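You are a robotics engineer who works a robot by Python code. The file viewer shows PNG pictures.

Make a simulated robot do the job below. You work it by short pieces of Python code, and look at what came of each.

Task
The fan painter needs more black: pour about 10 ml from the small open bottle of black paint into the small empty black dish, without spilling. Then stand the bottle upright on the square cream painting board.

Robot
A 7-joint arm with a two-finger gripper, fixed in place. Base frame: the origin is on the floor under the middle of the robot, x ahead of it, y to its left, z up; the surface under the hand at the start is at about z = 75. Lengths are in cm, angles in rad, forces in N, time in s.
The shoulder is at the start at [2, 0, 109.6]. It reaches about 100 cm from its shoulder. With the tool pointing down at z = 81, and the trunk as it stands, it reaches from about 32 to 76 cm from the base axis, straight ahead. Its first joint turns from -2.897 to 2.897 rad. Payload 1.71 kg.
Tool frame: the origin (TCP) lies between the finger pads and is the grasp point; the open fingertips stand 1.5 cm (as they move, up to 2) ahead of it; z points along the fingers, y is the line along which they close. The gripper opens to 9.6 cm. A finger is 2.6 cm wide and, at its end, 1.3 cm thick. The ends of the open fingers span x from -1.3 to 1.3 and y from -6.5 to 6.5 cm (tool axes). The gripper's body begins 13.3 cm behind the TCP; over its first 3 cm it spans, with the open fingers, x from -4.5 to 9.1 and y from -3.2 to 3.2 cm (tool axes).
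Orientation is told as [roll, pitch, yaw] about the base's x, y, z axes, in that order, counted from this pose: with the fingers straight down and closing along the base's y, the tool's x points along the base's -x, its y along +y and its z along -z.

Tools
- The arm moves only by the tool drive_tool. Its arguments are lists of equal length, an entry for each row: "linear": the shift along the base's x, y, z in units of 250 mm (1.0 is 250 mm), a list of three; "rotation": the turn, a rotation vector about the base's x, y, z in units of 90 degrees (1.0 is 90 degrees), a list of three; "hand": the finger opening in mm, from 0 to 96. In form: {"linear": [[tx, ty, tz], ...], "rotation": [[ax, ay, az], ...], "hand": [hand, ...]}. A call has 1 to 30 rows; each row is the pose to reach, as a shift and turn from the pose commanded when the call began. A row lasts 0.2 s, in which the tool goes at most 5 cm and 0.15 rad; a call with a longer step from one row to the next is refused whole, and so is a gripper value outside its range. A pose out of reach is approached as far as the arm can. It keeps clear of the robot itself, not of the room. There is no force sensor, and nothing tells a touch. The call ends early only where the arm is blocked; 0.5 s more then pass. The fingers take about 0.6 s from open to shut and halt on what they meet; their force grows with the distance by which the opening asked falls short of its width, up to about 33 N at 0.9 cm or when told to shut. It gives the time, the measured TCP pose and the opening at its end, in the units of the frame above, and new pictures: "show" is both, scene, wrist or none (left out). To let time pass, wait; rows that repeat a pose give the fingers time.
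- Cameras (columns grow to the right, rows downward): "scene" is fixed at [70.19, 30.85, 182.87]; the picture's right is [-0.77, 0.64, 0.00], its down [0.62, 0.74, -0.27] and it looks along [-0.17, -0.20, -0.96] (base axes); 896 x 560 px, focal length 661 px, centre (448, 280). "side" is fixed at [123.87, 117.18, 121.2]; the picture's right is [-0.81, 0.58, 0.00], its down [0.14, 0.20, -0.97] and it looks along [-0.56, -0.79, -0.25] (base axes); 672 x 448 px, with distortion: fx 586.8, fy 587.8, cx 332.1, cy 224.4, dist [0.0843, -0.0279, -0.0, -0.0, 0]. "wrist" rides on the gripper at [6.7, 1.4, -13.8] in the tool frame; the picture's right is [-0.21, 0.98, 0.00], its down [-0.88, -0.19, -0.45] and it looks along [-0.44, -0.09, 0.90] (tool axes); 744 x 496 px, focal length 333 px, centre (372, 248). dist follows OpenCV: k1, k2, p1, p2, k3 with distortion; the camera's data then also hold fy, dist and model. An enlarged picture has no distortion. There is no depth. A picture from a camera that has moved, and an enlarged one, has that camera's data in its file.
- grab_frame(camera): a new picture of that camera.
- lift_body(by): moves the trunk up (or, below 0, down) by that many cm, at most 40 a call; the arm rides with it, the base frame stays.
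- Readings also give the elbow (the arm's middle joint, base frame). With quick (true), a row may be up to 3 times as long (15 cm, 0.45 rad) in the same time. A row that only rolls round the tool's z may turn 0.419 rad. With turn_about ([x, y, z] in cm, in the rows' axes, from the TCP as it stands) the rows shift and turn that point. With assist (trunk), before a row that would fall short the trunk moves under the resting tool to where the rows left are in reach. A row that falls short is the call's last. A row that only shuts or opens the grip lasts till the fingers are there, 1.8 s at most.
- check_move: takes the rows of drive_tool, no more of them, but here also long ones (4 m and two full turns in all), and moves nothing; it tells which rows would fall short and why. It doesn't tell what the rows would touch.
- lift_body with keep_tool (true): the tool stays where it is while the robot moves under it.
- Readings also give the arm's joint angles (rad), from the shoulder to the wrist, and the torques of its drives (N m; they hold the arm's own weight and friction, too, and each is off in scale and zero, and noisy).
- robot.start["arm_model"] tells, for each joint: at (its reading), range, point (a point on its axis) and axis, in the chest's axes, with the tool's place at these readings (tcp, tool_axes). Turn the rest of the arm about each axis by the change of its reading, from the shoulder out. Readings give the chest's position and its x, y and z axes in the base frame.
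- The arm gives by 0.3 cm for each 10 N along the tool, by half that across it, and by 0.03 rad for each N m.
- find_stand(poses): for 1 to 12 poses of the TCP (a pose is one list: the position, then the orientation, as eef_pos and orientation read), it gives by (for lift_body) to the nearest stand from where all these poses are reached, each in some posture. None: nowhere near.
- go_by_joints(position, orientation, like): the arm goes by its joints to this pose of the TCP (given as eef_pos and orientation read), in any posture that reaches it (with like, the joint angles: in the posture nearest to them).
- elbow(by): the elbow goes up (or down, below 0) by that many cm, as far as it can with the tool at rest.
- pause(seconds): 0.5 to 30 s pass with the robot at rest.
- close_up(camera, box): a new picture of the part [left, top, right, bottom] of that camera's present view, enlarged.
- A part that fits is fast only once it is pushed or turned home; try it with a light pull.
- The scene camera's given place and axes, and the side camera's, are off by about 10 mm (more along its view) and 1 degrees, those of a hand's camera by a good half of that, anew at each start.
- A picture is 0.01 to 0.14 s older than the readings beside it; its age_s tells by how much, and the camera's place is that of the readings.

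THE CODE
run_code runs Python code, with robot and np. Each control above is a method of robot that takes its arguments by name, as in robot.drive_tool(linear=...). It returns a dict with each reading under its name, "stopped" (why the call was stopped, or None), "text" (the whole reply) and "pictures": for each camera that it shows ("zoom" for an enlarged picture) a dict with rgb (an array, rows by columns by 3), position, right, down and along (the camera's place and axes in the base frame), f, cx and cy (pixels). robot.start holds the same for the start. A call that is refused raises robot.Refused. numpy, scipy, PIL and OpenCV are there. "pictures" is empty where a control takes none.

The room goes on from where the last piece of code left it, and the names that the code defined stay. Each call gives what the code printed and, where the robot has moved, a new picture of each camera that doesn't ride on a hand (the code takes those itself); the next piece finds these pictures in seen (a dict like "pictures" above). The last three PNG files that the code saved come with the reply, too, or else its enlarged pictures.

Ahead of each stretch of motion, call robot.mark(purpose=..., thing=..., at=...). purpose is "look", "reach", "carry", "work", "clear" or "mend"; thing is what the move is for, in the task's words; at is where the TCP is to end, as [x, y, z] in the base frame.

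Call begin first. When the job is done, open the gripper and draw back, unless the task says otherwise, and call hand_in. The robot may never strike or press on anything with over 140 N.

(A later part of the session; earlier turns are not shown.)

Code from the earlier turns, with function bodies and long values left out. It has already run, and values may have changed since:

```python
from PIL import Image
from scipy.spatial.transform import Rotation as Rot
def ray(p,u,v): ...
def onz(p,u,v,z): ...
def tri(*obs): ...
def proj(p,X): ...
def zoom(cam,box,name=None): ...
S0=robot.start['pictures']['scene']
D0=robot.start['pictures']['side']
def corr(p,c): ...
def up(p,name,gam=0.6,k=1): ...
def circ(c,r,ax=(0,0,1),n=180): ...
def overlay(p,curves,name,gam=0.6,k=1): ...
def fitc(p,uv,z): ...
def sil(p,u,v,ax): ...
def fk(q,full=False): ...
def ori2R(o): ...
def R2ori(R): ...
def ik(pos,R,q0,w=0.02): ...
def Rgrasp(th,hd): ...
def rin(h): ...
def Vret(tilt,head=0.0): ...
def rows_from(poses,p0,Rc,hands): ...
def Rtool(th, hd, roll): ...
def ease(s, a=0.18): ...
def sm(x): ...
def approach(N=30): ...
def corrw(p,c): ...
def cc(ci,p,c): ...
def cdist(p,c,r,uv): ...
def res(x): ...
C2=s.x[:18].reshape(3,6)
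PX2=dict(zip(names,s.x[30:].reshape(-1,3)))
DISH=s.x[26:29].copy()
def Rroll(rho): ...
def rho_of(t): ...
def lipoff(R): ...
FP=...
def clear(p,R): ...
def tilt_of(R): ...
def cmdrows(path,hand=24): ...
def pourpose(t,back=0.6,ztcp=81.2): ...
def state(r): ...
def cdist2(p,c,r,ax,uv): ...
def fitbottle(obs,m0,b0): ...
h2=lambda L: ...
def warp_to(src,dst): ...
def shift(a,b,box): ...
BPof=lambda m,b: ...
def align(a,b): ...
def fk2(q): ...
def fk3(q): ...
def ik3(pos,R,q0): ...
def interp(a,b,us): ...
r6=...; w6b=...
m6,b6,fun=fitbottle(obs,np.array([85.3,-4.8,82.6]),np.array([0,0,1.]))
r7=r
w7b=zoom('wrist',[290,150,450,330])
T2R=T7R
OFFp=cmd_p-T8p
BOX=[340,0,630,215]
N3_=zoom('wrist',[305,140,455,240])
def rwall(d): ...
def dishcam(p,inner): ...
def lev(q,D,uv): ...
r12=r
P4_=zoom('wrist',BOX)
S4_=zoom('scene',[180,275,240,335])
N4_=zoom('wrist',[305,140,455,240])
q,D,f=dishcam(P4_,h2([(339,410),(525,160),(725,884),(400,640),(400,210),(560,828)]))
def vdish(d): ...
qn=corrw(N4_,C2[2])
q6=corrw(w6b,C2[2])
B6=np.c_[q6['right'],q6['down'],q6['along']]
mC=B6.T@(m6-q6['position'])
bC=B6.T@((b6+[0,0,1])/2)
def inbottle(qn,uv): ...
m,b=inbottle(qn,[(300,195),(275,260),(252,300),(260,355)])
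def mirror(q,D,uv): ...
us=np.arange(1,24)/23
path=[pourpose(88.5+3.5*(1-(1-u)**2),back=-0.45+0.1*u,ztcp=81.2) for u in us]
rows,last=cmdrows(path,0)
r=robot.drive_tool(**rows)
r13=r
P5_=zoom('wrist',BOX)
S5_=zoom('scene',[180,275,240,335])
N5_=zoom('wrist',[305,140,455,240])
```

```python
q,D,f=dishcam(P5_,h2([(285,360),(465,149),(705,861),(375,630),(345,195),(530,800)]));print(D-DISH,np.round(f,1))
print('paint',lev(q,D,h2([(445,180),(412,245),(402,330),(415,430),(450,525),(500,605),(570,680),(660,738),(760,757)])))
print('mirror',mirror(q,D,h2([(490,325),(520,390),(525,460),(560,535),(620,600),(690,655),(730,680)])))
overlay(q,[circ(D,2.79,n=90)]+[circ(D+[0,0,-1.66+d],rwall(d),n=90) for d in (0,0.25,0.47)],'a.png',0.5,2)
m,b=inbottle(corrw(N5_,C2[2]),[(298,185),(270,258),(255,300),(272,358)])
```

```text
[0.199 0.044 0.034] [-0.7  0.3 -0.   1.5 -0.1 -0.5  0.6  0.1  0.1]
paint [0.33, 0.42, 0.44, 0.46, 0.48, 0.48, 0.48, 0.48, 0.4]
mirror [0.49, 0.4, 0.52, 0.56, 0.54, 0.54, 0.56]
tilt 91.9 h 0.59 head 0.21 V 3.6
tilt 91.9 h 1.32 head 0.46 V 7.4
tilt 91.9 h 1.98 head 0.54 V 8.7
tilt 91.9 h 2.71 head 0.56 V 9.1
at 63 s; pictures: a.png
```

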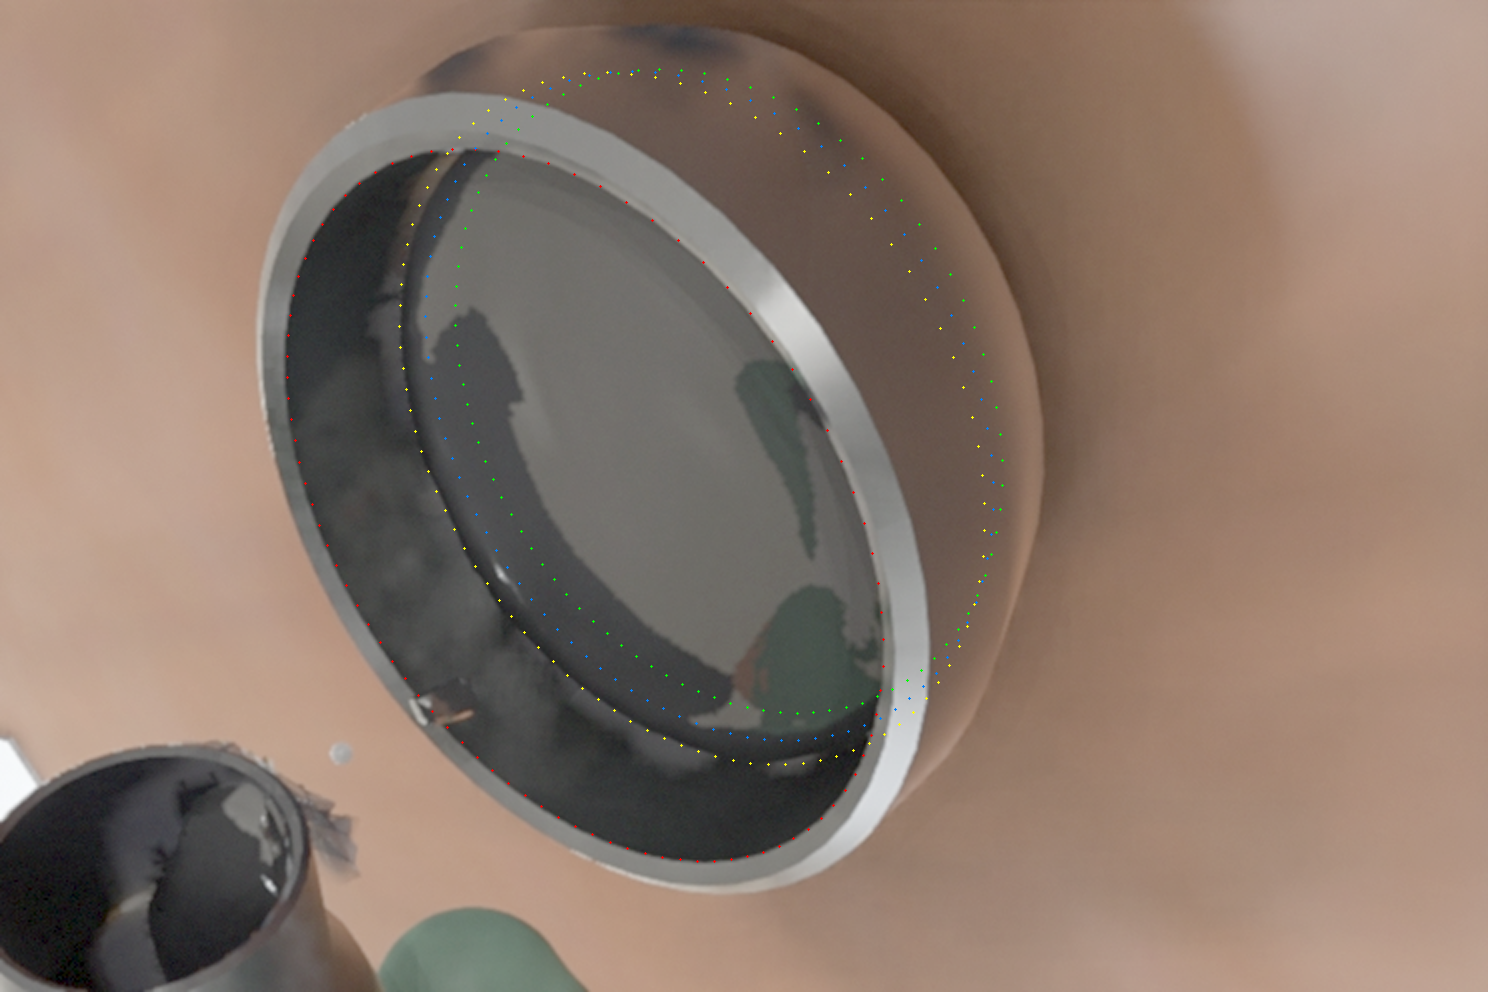

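```python
us=np.array([0.1,0.25,0.41,0.57,0.72,0.85,0.95,1.0])
path=[pourpose(92-37*u,back=-0.35+0.75*min(1,1.5*u),ztcp=81.2+0.25*min(1,2*u)) for u in us]
cl=np.array([clear(*a) for a in path]);print(cl.min(0))
rows,last=cmdrows(path,0)
robot.mark(purpose='work',thing='pour black paint into the small black dish',at=[float(x) for x in path[-1][0]])
r=robot.drive_tool(**rows);r14=r;cmd_p,cmd_R=last
P6_=zoom('wrist',[330,60,640,290]);N6_=zoom('wrist',[305,140,455,240]);S6_=zoom('scene',[170,270,260,350])
state(r)
up(P6_,'a.png',0.5,2);up(S6_,'b.png',0.6,1);up(N6_,'c.png',0.45,1)
```

```text
[0.74 2.27]
t 65.2 tcp [85.71 -8.58 81.46] tilt 54.91 lip [ 84.56  -12.867  83.199] clear (0.98, 2.47) w 2.69 None
at 66 s; pictures: scene, side, a.png, b.png, c.png
```

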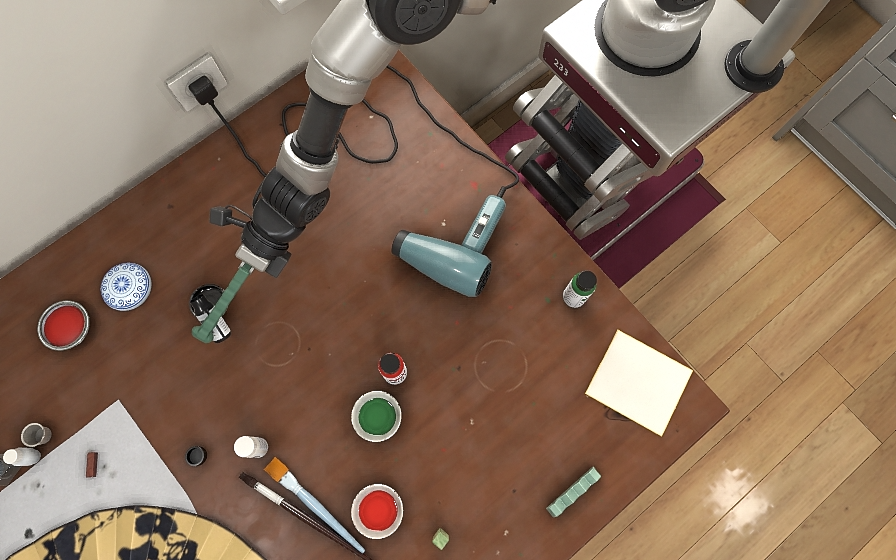

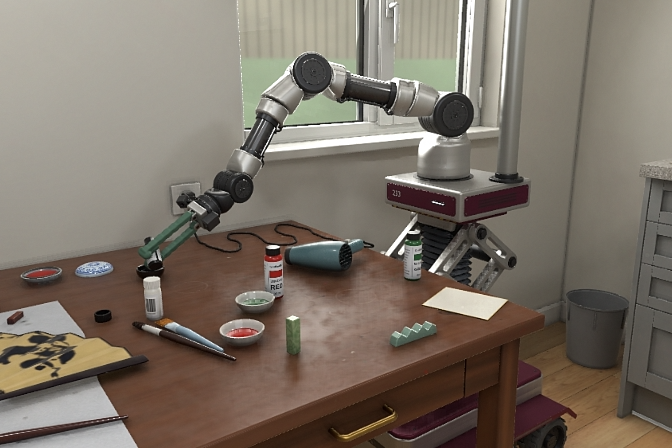

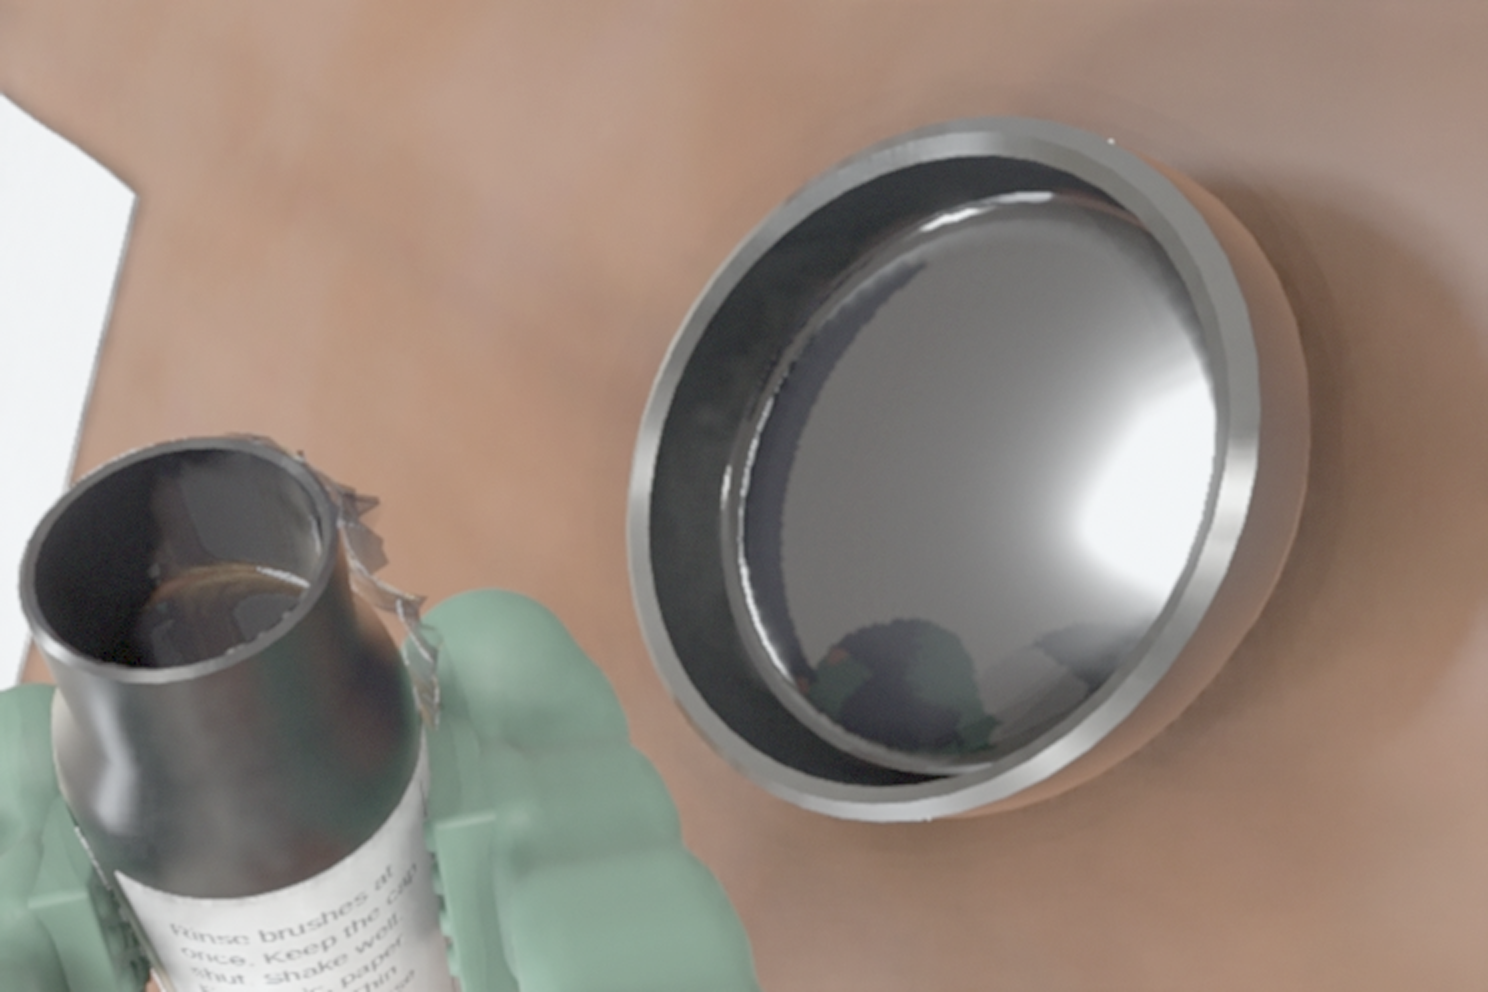

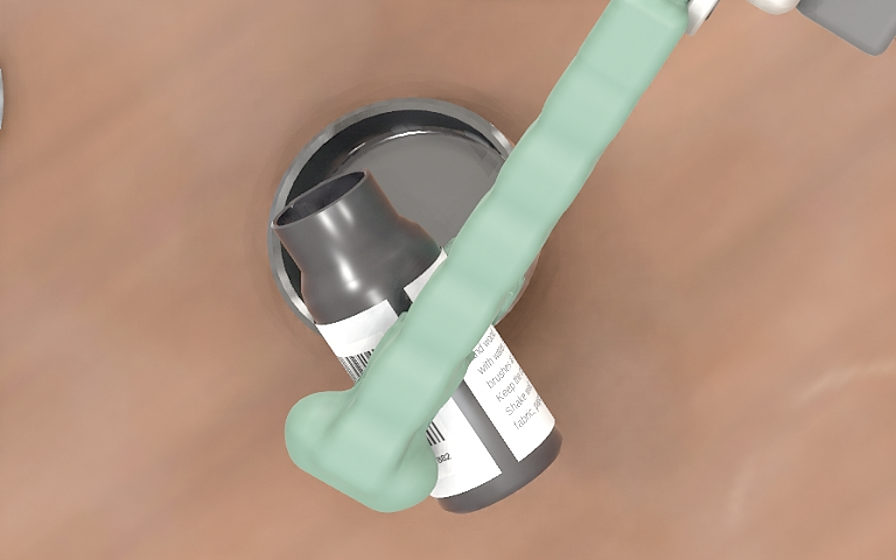

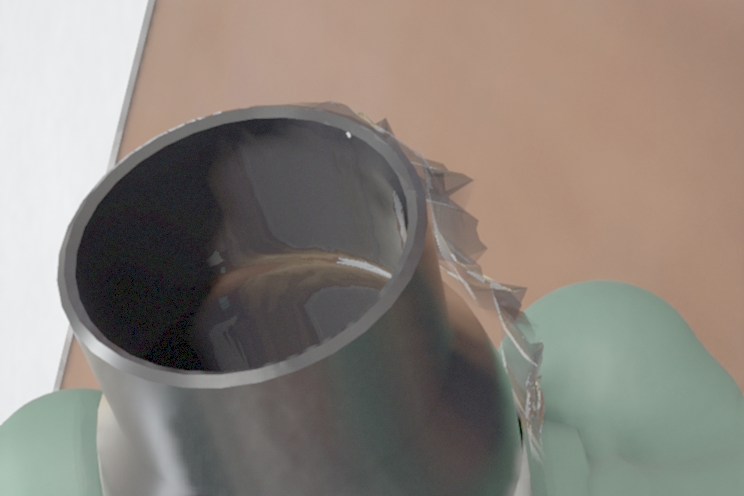

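```python
q,D,f=dishcam(P6_,h2([(650,510),(980,156),(895,787),(700,345),(690,680),(800,225)]));print(D-DISH,np.round(f,1))
print('outer edge',lev(q,D,h2([(1040,190),(920,222),(830,285),(750,400),(722,500),(740,650),(820,740),(920,775)])))
print('bright line',lev(q,D,h2([(1030,197),(940,220),(770,400),(742,500),(752,620),(790,685)])))
print('mirror',mirror(q,D,h2([(925,263),(860,330),(810,400),(783,500),(785,600),(805,670)])))
overlay(q,[circ(D,2.79,n=90)]+[circ(D+[0,0,-1.66+d],rwall(d),n=90) for d in (0,0.47,0.7)],'a.png',0.5,2)
BOARD=np.mean([PX2[k] for k in('b1','b2','b3','b4')],axis=0);print('board',BOARD)
Sc=corr(S0,C2[0])
for n,(u,v,z) in dict(red=(391,362,86),green=(585,281,86),white=(243,446,83),dry2=(485,280,79)).items(): print(n,onz(Sc,u,v,z))
Dc=corr(D0,C2[1]);print('red top',tri((Sc,391,362),(Dc,273,247)),'green top',tri((Sc,586,280),(Dc,414,232)))
# bottle in the tool frame from several wrist pictures
for pic,rr in((N6_,r14),(N5_,r13),(N4_,r12),(w7b,r7),(w6b,r6)):
    qn=corrw(pic,C2[2]);Bn=np.c_[qn['right'],qn['down'],qn['along']];R=ori2R(rr['orientation'])
    print(R.T@(qn['position']+Bn@mC-np.array(rr['eef_pos'])),R.T@Bn@bC)
```

```text
[-0.094  0.159 -0.194] [-0.5 -0.4  0.4  0.8 -0.6  0.5 -0.3  0.5 -0.6]
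outer edge [0.58, 0.56, 0.58, 0.59, 0.61, 0.66, 0.6, 0.53]
bright line [0.48, 0.47, 0.38, 0.38, 0.39, 0.35]
mirror [0.63, 0.59, 0.62, 0.59, 0.6, 0.66]
board [38.49  41.059 75.345]
red [67.779 14.862 86.   ]
green [37.478 23.826 86.   ]
white [91.98  10.328 83.   ]
dry2 [47.532 12.86  79.   ]
red top (array([67.842, 14.807, 85.907]), [0.08, 0.08]) green top (array([37.159, 23.891, 86.042]), [0.13, 0.13])
[ 3.372  0.104 -2.596] [ 0.871  0.004 -0.492]
[ 3.701 -0.153 -2.396] [ 0.87   0.005 -0.492]
[ 3.817 -0.081 -2.516] [ 0.871  0.004 -0.491]
[ 3.756  0.051 -2.502] [ 0.87   0.004 -0.493]
[ 3.797  0.167 -2.653] [ 0.87   0.004 -0.492]
at 66 s; pictures: a.png
```

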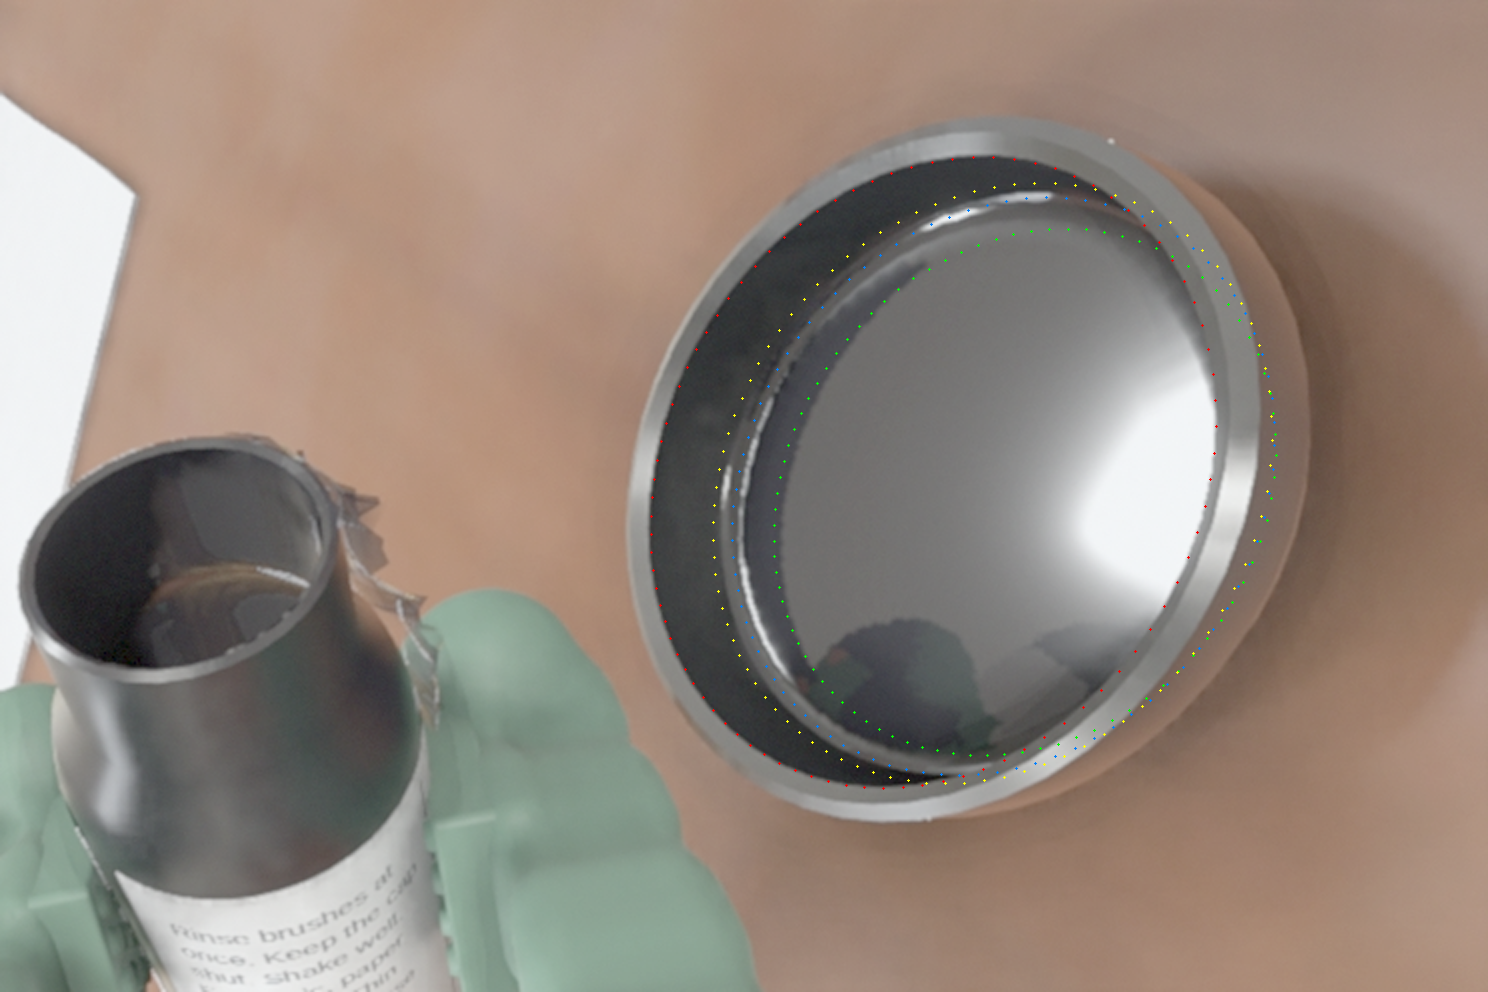

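```python
T14p=np.array(r14['eef_pos']);T14R=ori2R(r14['orientation'])
mT=np.array([3.69,0.02,-2.53]);bT=np.array([0.87,0.004,-0.492]);bT/=np.linalg.norm(bT)
HP=np.vstack([FP,BPof(mT,bT)])
T14nom,R14nom=path[-1]      # the pose that was asked for
Rup=align(T2R@bT,np.array([0,0,1.]))@T2R;hd0=np.degrees(np.arctan2(Rup[1,2],Rup[0,2]))
HDB=51
Rz=lambda a:Rot.from_rotvec([0,0,np.radians(a)]).as_matrix()
RB=Rz(HDB-hd0)@Rup
pB=BOARD-RB@(mT-7.56*bT);print('set-down TCP',pB,hd0)
pA=pB+[0,0,2.0]
from scipy.interpolate import BSpline
ctrl=np.array([T14nom,T14nom+[-0.3,0.3,7],[80,-2,94.5],[62,20,95],[43,38.5,94],pA+[0,0,8],pA])
kn=np.r_[[0]*4,0.25,0.5,0.75,[1]*4];sp=BSpline(kn,ctrl,3)
tt=np.linspace(0,1,2000);PS=sp(tt)
# slower at the two ends
w=1+1.3*np.exp(-(tt/0.2)**2)+0.6*np.exp(-((1-tt)/0.15)**2)
sl=np.r_[0,np.cumsum(np.linalg.norm(np.diff(PS,axis=0),axis=1)*w[1:])];sl/=sl[-1]
N=30;cpath=[];rv=Rot.from_matrix(R14nom@Rup.T).as_rotvec()
az0=np.degrees(np.arctan2(T14nom[1],T14nom[0]));azB=np.degrees(np.arctan2(pB[1],pB[0]))
for i,u in enumerate(ease(np.arange(1,N+1)/N,0.14)):
    p=sp(np.interp(u,sl,tt));az=np.degrees(np.arctan2(p[1],p[0]));fr=np.clip((az-az0)/(azB-az0),0,1)
    k=1-float(ease(np.array(min(1,(i+1)/11)),0.25))
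    cpath.append((p,Rz((HDB-hd0)*fr)@Rot.from_rotvec(rv*k).as_matrix()@Rup))
BODY=np.array([(x,y,z) for x in(-5,0,5) for y in(-5,0,5) for z in np.arange(-30,-16,2.)]+[(x,y,z) for x in(-4.5,0,9) for y in(-3.2,3.2) for z in(-16,-13.3)])
def obst(p,R,pts=None):
    W=p+np.vstack([HP if pts is None else pts,BODY])@R.T;o=[]
    for c,rad,zt in(((67.8,14.8),2,86),((37.3,23.9),2,86.1),((92,10.3),1.8,83),((50,6),10,83)):
        o.append(np.hypot(np.maximum(np.linalg.norm(W[:,:2]-c,axis=1)-rad,0),np.maximum(W[:,2]-zt,0)).min())
    return np.round(o,1)
q=np.array(r14['joint angles']);prev=(T14nom,R14nom)
for p,R in cpath:
    q,e=ik3(p,R,q);print(np.round(p,1),round(tilt_of(R)),round(np.linalg.norm(p-prev[0]),1),round(Rot.from_matrix(R@prev[1].T).magnitude(),3),clear(p,R)[0],obst(p,R),np.round(q,2));prev=(p,R)
rows,last=cmdrows(cpath,0);print(OFFp)
```

```text
set-down TCP [38.73  41.36  78.447] 8.221755682825968
[85.7 -8.6 81.7] 54 0.2 0.025 1.15 [18.2 37.2 14.6 10.6] [ 0.35  1.21  0.27  1.34 -0.53 -0.42 -1.98]
[85.7 -8.6 82.3] 50 0.6 0.074 1.66 [18.1 37.1 14.4 11.2] [ 0.34  1.19  0.24  1.35 -0.54 -0.43 -2.01]
[85.6 -8.4 83.4] 44 1.1 0.122 2.47 [18.  36.7 14.2 12.2] [ 0.31  1.16  0.2   1.37 -0.57 -0.44 -2.07]
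[85.4 -8.2 84.8] 38 1.5 0.137 3.97 [18.  36.4 14.1 13.5] [ 0.28  1.12  0.15  1.4  -0.59 -0.45 -2.14]
[84.9 -7.7 86.5] 31 1.9 0.138 5.87 [18.1 36.  14.  14.5] [ 0.25  1.08  0.1   1.44 -0.61 -0.46 -2.22]
[84.2 -6.9 88.2] 24 2.0 0.14 7.8 [18.2 35.6 13.9 15. ] [ 0.21  1.03  0.05  1.48 -0.62 -0.49 -2.3 ]
[83.3 -5.7 89.7] 18 2.1 0.141 9.73 [18.  34.9 14.  15. ] [ 0.16  0.98 -0.01  1.54 -0.62 -0.51 -2.39]
[82.  -4.2 91.1] 11 2.4 0.143 11.66 [17.6 34.  14.1 14.7] [ 0.11  0.93 -0.06  1.61 -0.62 -0.55 -2.49]
[80.4 -2.3 92.1] 5 2.7 0.132 13.67 [16.7 32.8 14.5 14.5] [ 0.05  0.89 -0.11  1.68 -0.61 -0.59 -2.6 ]
[78.5 -0.1 93. ] 1 3.0 0.087 15.8 [14.5 31.3 15.3 13.9] [-0.01  0.84 -0.15  1.76 -0.58 -0.62 -2.68]
[76.4  2.4 93.7] 0 3.4 0.045 18.17 [11.9 29.3 16.5 13.6] [-0.06  0.8  -0.16  1.84 -0.55 -0.65 -2.74]
[74.1  5.2 94.1] 0 3.6 0.031 20.86 [ 9.3 27.  17.7 13.8] [-0.1   0.76 -0.17  1.92 -0.51 -0.69 -2.78]
[71.7  8.1 94.5] 0 3.8 0.035 23.86 [ 6.9 24.5 19.5 13.1] [-0.15  0.73 -0.17  2.   -0.47 -0.72 -2.82]
[69.1 11.1 94.7] 0 4.0 0.038 27.12 [ 5.6 21.8 21.3 11.8] [-0.21  0.69 -0.17  2.08 -0.43 -0.75 -2.86]
[66.5 14.2 94.7] 0 4.0 0.041 30.55 [ 5.7 19.2 23.5 10.9] [-0.26  0.67 -0.16  2.15 -0.39 -0.79 -2.9 ]
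[63.8 17.2 94.8] 0 4.1 0.044 34.12 [ 5.9 17.  26.2 10.6] [-0.32  0.65 -0.15  2.21 -0.35 -0.82 -2.94]
[61.1 20.3 94.7] 0 4.1 0.046 37.78 [ 7.4 15.1 29.3 10.7] [-0.37  0.63 -0.14  2.27 -0.32 -0.85 -2.98]
[58.3 23.2 94.7] 0 4.1 0.048 41.52 [ 9.9 13.2 32.6 11.4] [-0.44  0.62 -0.14  2.32 -0.28 -0.88 -3.  ]
[55.4 26.2 94.5] 0 4.1 0.05 45.3 [13.2 11.6 36.1 12.5] [-0.54  0.61 -0.17  2.36 -0.25 -0.92 -3.  ]
[52.5 29.1 94.3] 0 4.1 0.052 49.1 [16.8 10.8 39.7 14.2] [-0.63  0.61 -0.19  2.4  -0.23 -0.95 -3.  ]
[49.6 31.9 93.9] 0 4.1 0.054 52.89 [20.5 10.4 43.3 15.3] [-0.73  0.62 -0.21  2.43 -0.2  -0.98 -3.  ]
[46.7 34.7 93.3] 0 4.1 0.054 56.6 [24.3  9.8 47.  16.6] [-0.82  0.64 -0.22  2.45 -0.17 -1.02 -3.  ]
[43.9 37.2 92.3] 0 3.9 0.053 60.08 [27.9  8.8 50.5 17.8] [-0.9   0.67 -0.22  2.46 -0.14 -1.06 -3.  ]
[41.4 39.3 90.5] 0 3.7 0.045 62.8 [31.   7.3 53.5 18.1] [-0.97  0.72 -0.22  2.46 -0.11 -1.11 -3.  ]
[39.8 40.5 88. ] 0 3.2 0.028 64.18 [32.8  5.8 55.2 17.8] [-1.    0.8  -0.21  2.45 -0.08 -1.17 -3.  ]
[39.1 41.1 85.4] 0 2.8 0.013 64.53 [33.7  4.7 56.  17.2] [-1.02  0.88 -0.19  2.43 -0.06 -1.23 -3.  ]
[38.8 41.3 83.2] 0 2.2 0.005 64.49 [34.   4.3 56.3 16.7] [-1.02  0.95 -0.18  2.4  -0.05 -1.27 -3.  ]
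[38.7 41.3 81.7] 0 1.5 0.001 64.36 [34.1  4.1 56.4 16.4] [-1.01  1.   -0.18  2.38 -0.04 -1.3  -3.  ]
[38.7 41.4 80.8] 0 0.9 0.0 64.27 [34.2  4.1 56.4 16.2] [-1.01  1.02 -0.18  2.37 -0.04 -1.31 -3.  ]
[38.7 41.4 80.4] 0 0.3 0.0 64.23 [34.2  4.1 56.4 16.2] [-1.01  1.03 -0.17  2.37 -0.04 -1.32 -3.  ]
[-0.012  0.188  0.02 ]
at 66 s; pictures: none, as the robot has not moved
```

```python
t=robot.check_move(**rows)['text'];print(t)
if 'every row is in reach' in t:
    robot.mark(purpose='carry',thing='small open bottle of black paint',at=[float(x) for x in pB])
    r=robot.drive_tool(**rows,show='wrist');print(r['text']);r15=r;cmd_p,cmd_R=last
    state(r);print(pA)
    w15=r['pictures']['wrist'];Image.fromarray(w15['rgb']).save('a.png')
    d15=zoom('side',[415,250,515,330]);up(d15,'b.png',0.8,2)
    s15=zoom('scene',[570,315,710,445],'c.png')
```

```text
every row is in reach
time: 74.4
eef_pos: [38.68, 41.59, 80.55]
orientation: [0.01, 1.063, -2.235]
width: 2.69
joint angles: [-1.328, 1.121, -0.506, 2.37, -0.051, -1.332, -2.658]
joint torques: [0.3, -21.74, -4.84, 0.51, 0.5, -1.25, 0.03]
elbow: [12.87, 36.33, 123.57]
joints allow a turn about the tool's z of: [6.283, -0.698]
trunk travel left (down, up): [-17.0, 21.6]
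chest position: [1.78, -0.03, 108.98]
chest axes: [[0.9999, 0.0, -0.0166], [0.0, 1.0, -0.0001], [0.0166, 0.0001, 0.9999]]
t 74.4 tcp [38.68 41.59 80.55] tilt 0.4 lip [37.632 40.496 84.997] clear (64.38, 2.4) w 2.69 None
[38.73  41.36  80.447]
at 77 s; pictures: scene, side, a.png, b.png, c.png
```

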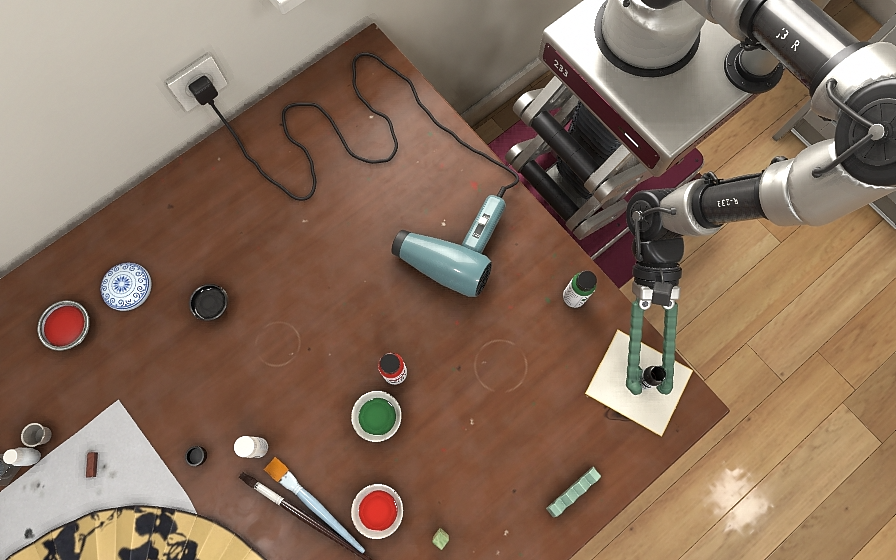

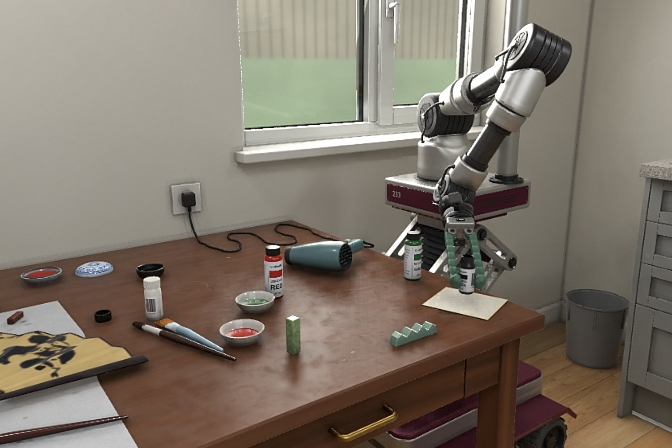

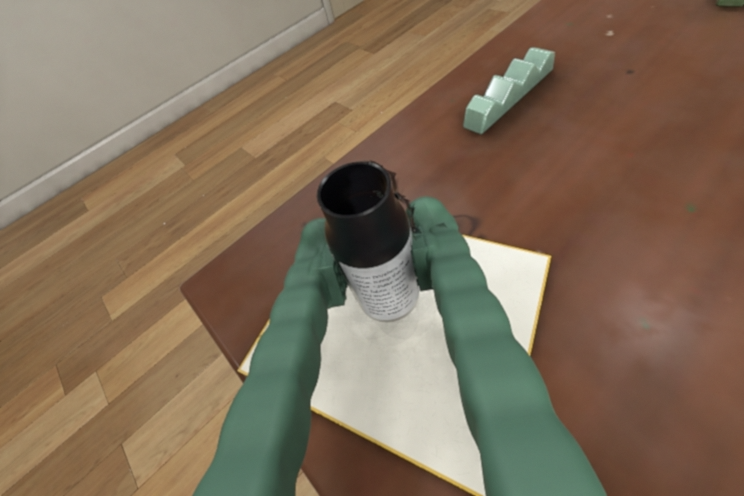

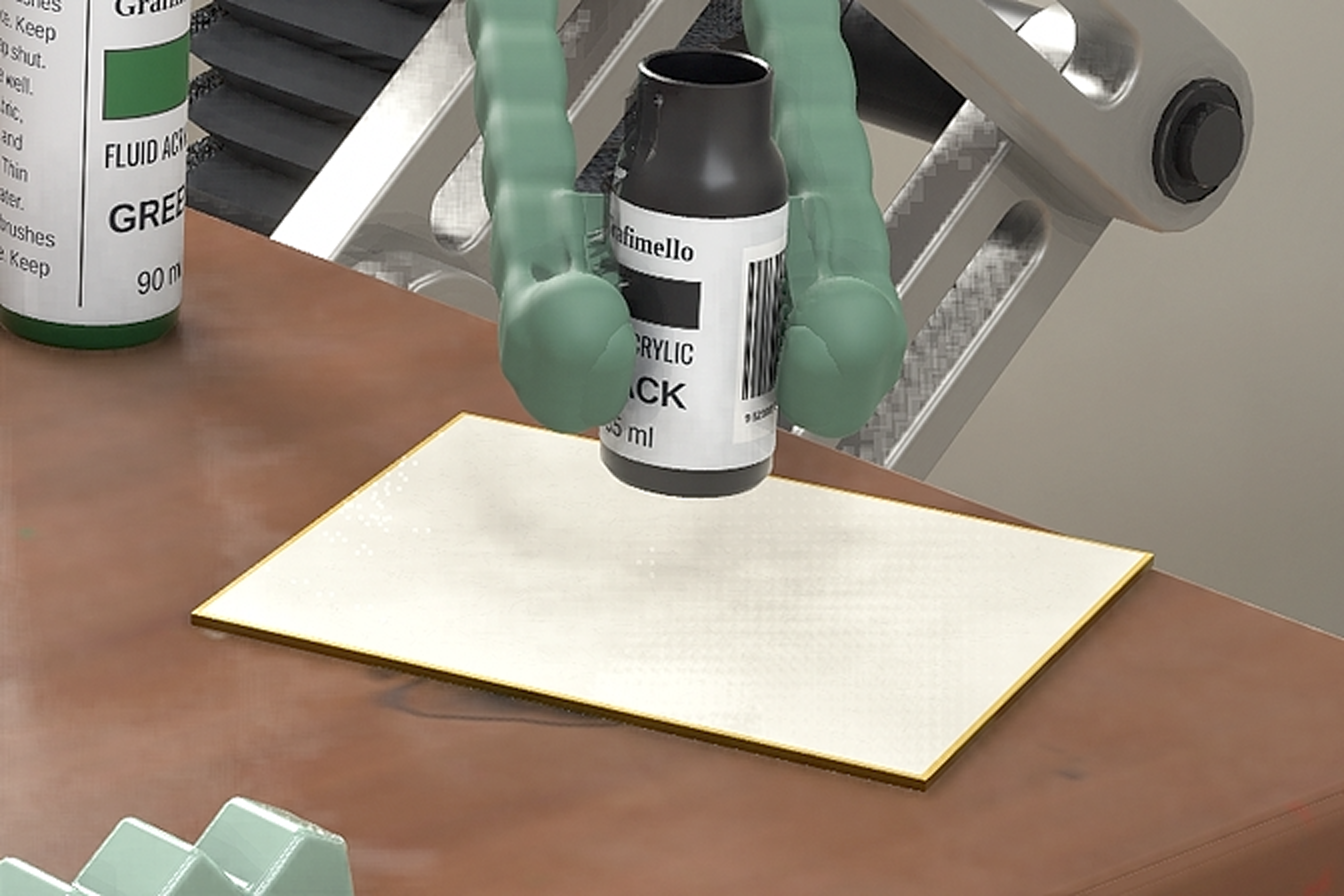

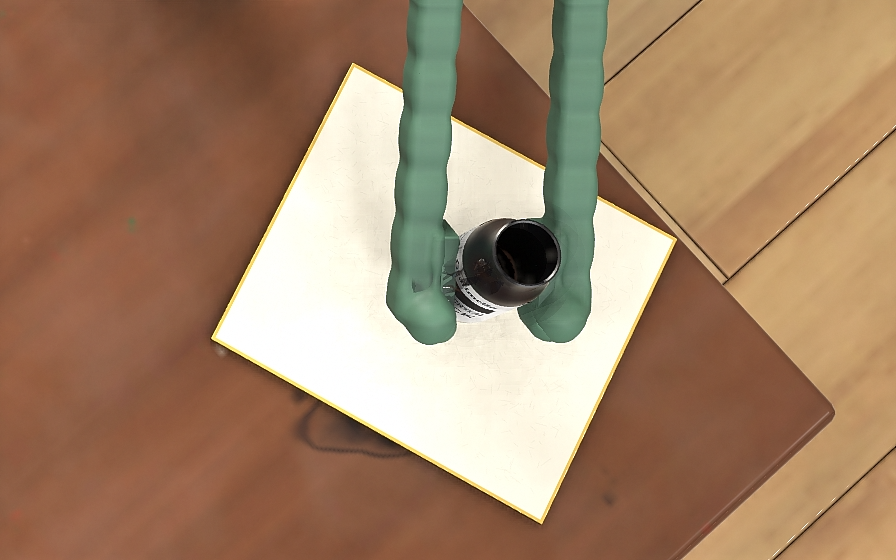

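```python
qs=corr(s15,C2[0]);qd=corr(d15,C2[1])
Mo,e=tri((qs,528,251),(qd,705.5/2,66/2));print('mouth',Mo,e)
bc=[tri((qs,*a),(qd,b[0]/2,b[1]/2))[0] for a,b in(((353,63),(463,412)),((676,239),(1154,555)),((542,523),(925,780)),((211,340),(192,613)))]
print(np.array(bc));gap=Mo[2]-7.56-np.mean(bc,axis=0)[2];print('gap',gap,'by reading',r15['eef_pos'][2]-pB[2])
gap=0.5*(gap+r15['eef_pos'][2]-pB[2]);assert 1.7<gap<2.5
pD=pA-[0,0,gap+0.08]
dpath=[(pA+(pD-pA)*u,RB) for u in (0.15,0.45,0.75,0.93,1.0,1.0)]
zt=RB[:,2];back=-np.array([zt[0],zt[1],0])/np.linalg.norm(zt[:2])
rpath=[(pD,RB)]*2
pEnd=pD+back*6+[0,0,13]
for u in ease(np.arange(1,10)/9,0.3):
    rpath.append(((1-u)**2*pD+2*u*(1-u)*(pD-7*zt)+u*u*pEnd,RB))
FO=np.array(FP)+np.sign(np.array(FP)[:,1:2])*[0,1.7,0]
print(np.array([obst(p,R,FO) for p,R in rpath]).min(0))
rows,_=cmdrows(dpath+rpath,[0]*6+[40,60]+[60]*9)
t=robot.check_move(**rows)['text'];print(t)
if 'every row is in reach' in t:
    rows,last=cmdrows(dpath,0)
    robot.mark(purpose='carry',thing='small open bottle of black paint',at=[float(x) for x in pD])
    r=robot.drive_tool(**rows);print(r['text']);r16=r;cmd_p,cmd_R=last
    d16=zoom('side',[415,250,515,330]);up(d16,'a.png',0.8,2)
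    w16=zoom('wrist',[290,150,450,330]);up(w16,'b.png',0.6,1)
    print('label',shift(w6b['rgb'],w16['rgb'],(330,310,480,440)))
```

```text
mouth [38.395 40.991 85.148] [0.05, 0.05]
[[35.285 32.598 75.36 ]
 [30.505 45.237 75.355]
 [41.723 49.493 75.362]
 [46.588 36.897 75.366]]
gap 2.227366605638778 by reading 2.1025572315127334
[32.5  3.  54.7 16. ]
would fall short: row 15, 16, 17 (row 15: joint 4 at its end (1 is at the shoulder); short by 2.6 cm and 0.0 rad; the last pose is in reach with the trunk moved by 10.0 cm; with assist the robot looks for a place from which the rows are in reach)
at 77 s; pictures: scene, side
```

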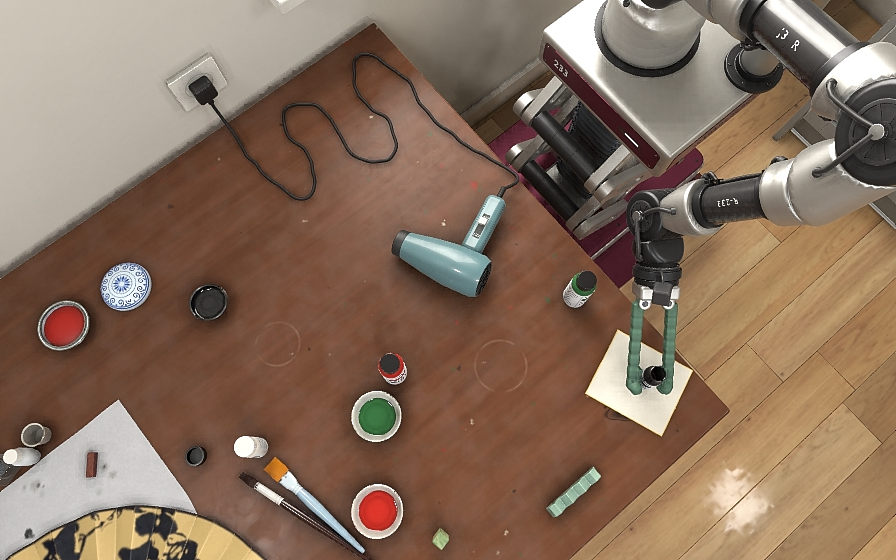

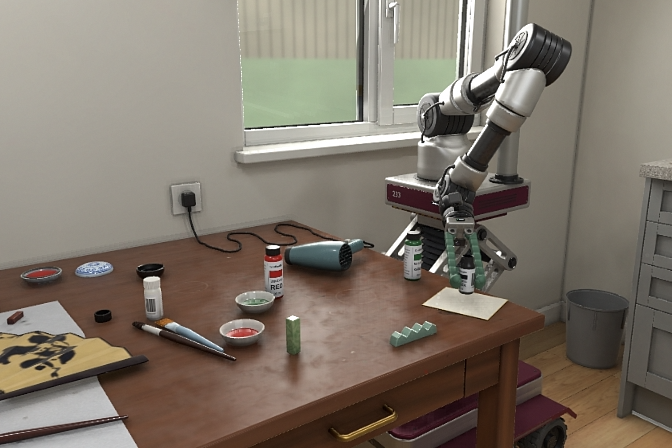

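```python
rpath=[(pD,RB)]*2
pEnd=pD+back*3.5+[0,0,15]
for u in ease(np.arange(1,10)/9,0.3):
    rpath.append(((1-u)**2*pD+2*u*(1-u)*(pD+back*3.5+[0,0,5])+u*u*pEnd,Rot.from_rotvec(-RB[:,1]*np.radians(18)*u).as_matrix()@RB))
print(rpath[-1][1][:,2])
print(np.array([obst(p,R,FO) for p,R in rpath]).min(0))
rows,_=cmdrows(dpath+rpath,[0]*6+[40,60]+[60]*9)
t=robot.check_move(**rows)['text'];print(t)
if 'every row is in reach' in t:
    rows,last=cmdrows(dpath[:-1],0)
    robot.mark(purpose='carry',thing='small open bottle of black paint',at=[float(x) for x in pD])
    r=robot.drive_tool(**rows);print(r['text']);r16=r;cmd_p,cmd_R=last
    d16=zoom('side',[415,250,515,330]);w16=zoom('wrist',[290,150,450,330]);s16=zoom('scene',[570,315,710,445])
    up(d16,'a.png',0.8,2);up(w16,'b.png',0.6,1);up(s16,'c.png',1,1)
```

```text
[ 0.426  0.524 -0.737]
[32.4  3.2 54.7 16. ]
every row is in reach
time: 77.7
eef_pos: [38.63, 41.56, 78.43]
orientation: [0.008, 1.066, -2.234]
width: 2.69
joint angles: [-1.318, 1.18, -0.487, 2.335, -0.026, -1.356, -2.656]
joint torques: [-0.75, -20.66, -3.6, 0.46, 0.36, -0.65, 0.08]
elbow: [13.32, 36.85, 121.32]
joints allow a turn about the tool's z of: [6.283, -0.698]
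trunk travel left (down, up): [-17.0, 21.6]
chest position: [1.79, -0.03, 108.98]
chest axes: [[0.9999, 0.0, -0.0166], [0.0, 1.0, 0.0], [0.0166, 0.0, 0.9999]]
at 78 s; pictures: scene, side, a.png, b.png, c.png
```

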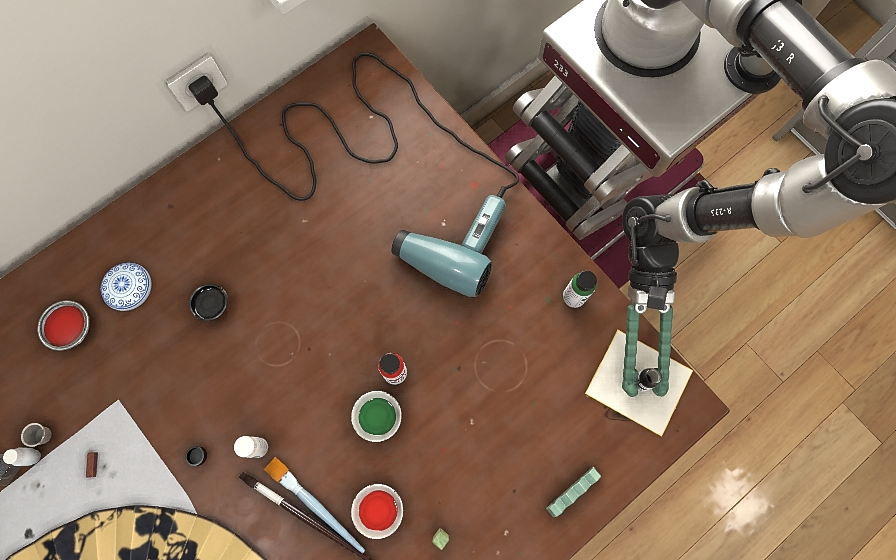

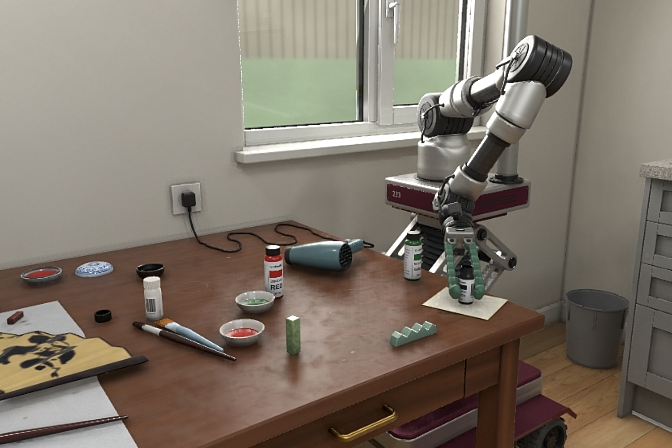

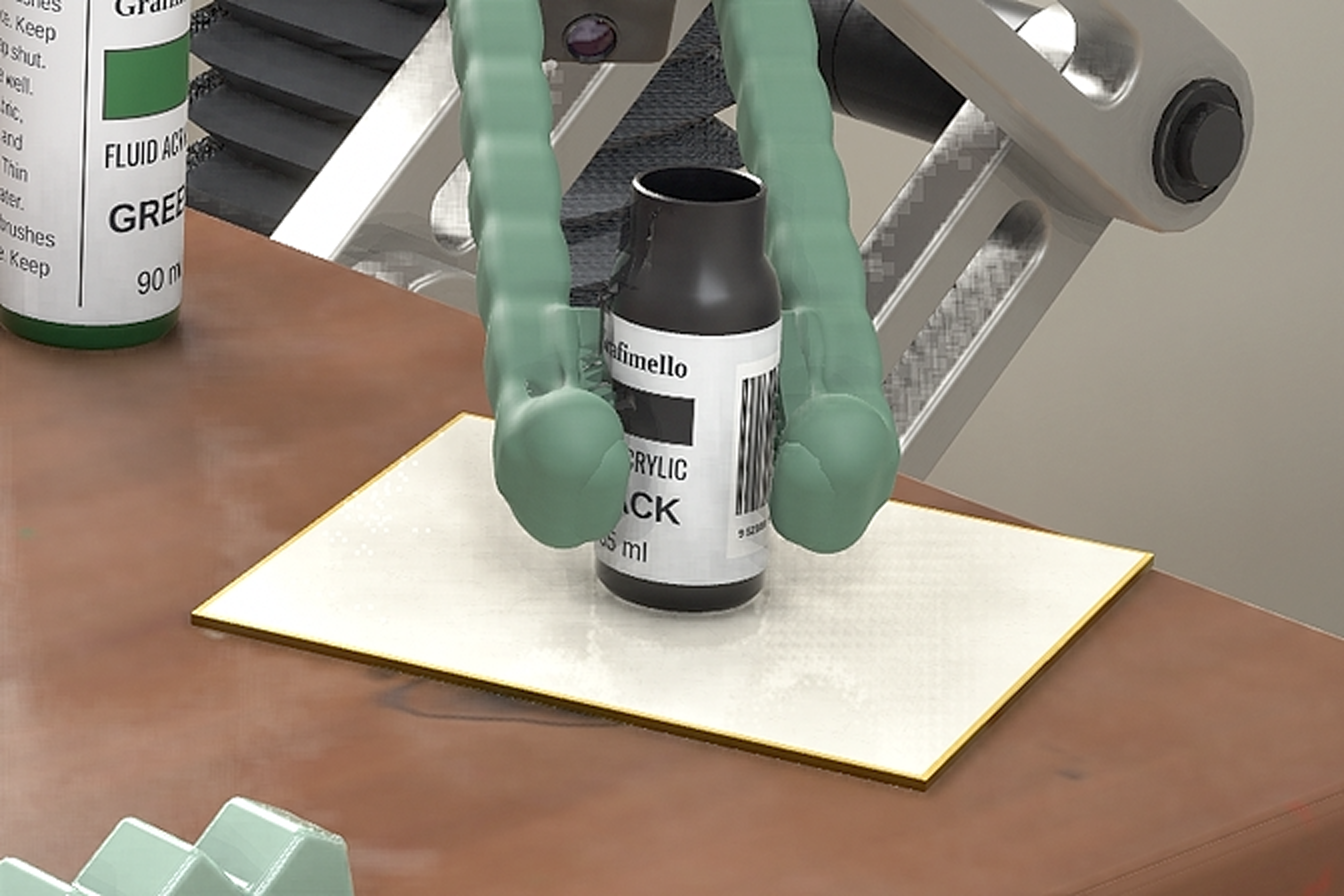

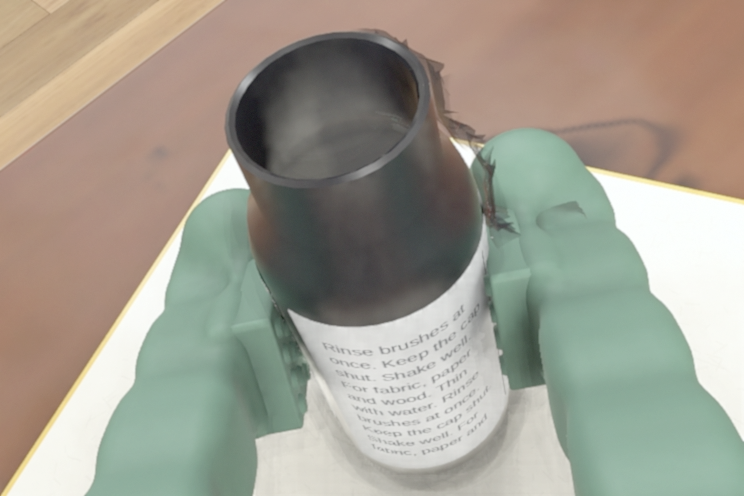

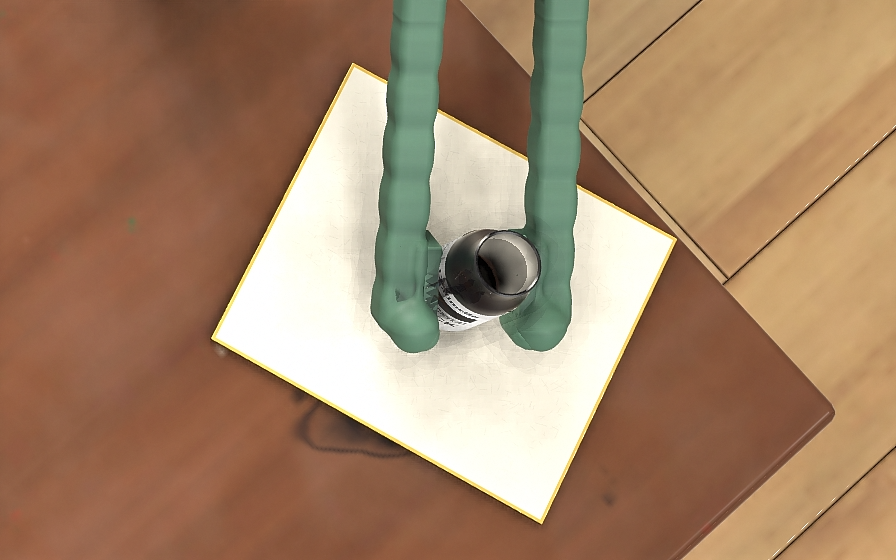

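```python
rows,last=cmdrows(rpath,[40,60]+[60]*5+[70,80,90,96])
robot.mark(purpose='clear',thing='small open bottle of black paint',at=[float(x) for x in pEnd])
r=robot.drive_tool(**rows);print(r['text']);r17=r;cmd_p,cmd_R=last
d17=zoom('side',[415,250,515,330]);s17=zoom('scene',[185,278,235,328]);s17b=zoom('scene',[150,250,330,390]);s17c=zoom('scene',[570,315,710,445])
up(d17,'a.png',0.8,2);up(s17,'b.png',0.6,1);up(s17b,'c.png',0.8,1)
```

```text
time: 81.3
eef_pos: [36.42, 38.82, 93.14]
orientation: [0.006, 0.752, -2.239]
width: 9.59
joint angles: [-1.422, 0.524, -0.663, 2.436, -0.492, -0.572, -2.56]
joint torques: [-0.31, -15.45, -2.84, -4.11, 0.32, -0.97, -0.01]
elbow: [7.62, 22.15, 142.58]
joints allow a turn about the tool's z of: [6.283, -0.698]
trunk travel left (down, up): [-17.0, 21.6]
chest position: [1.78, -0.02, 108.98]
chest axes: [[0.9999, 0.0, -0.0165], [0.0, 1.0, -0.0001], [0.0165, 0.0001, 0.9999]]
at 82 s; pictures: scene, side, a.png, b.png, c.png
```

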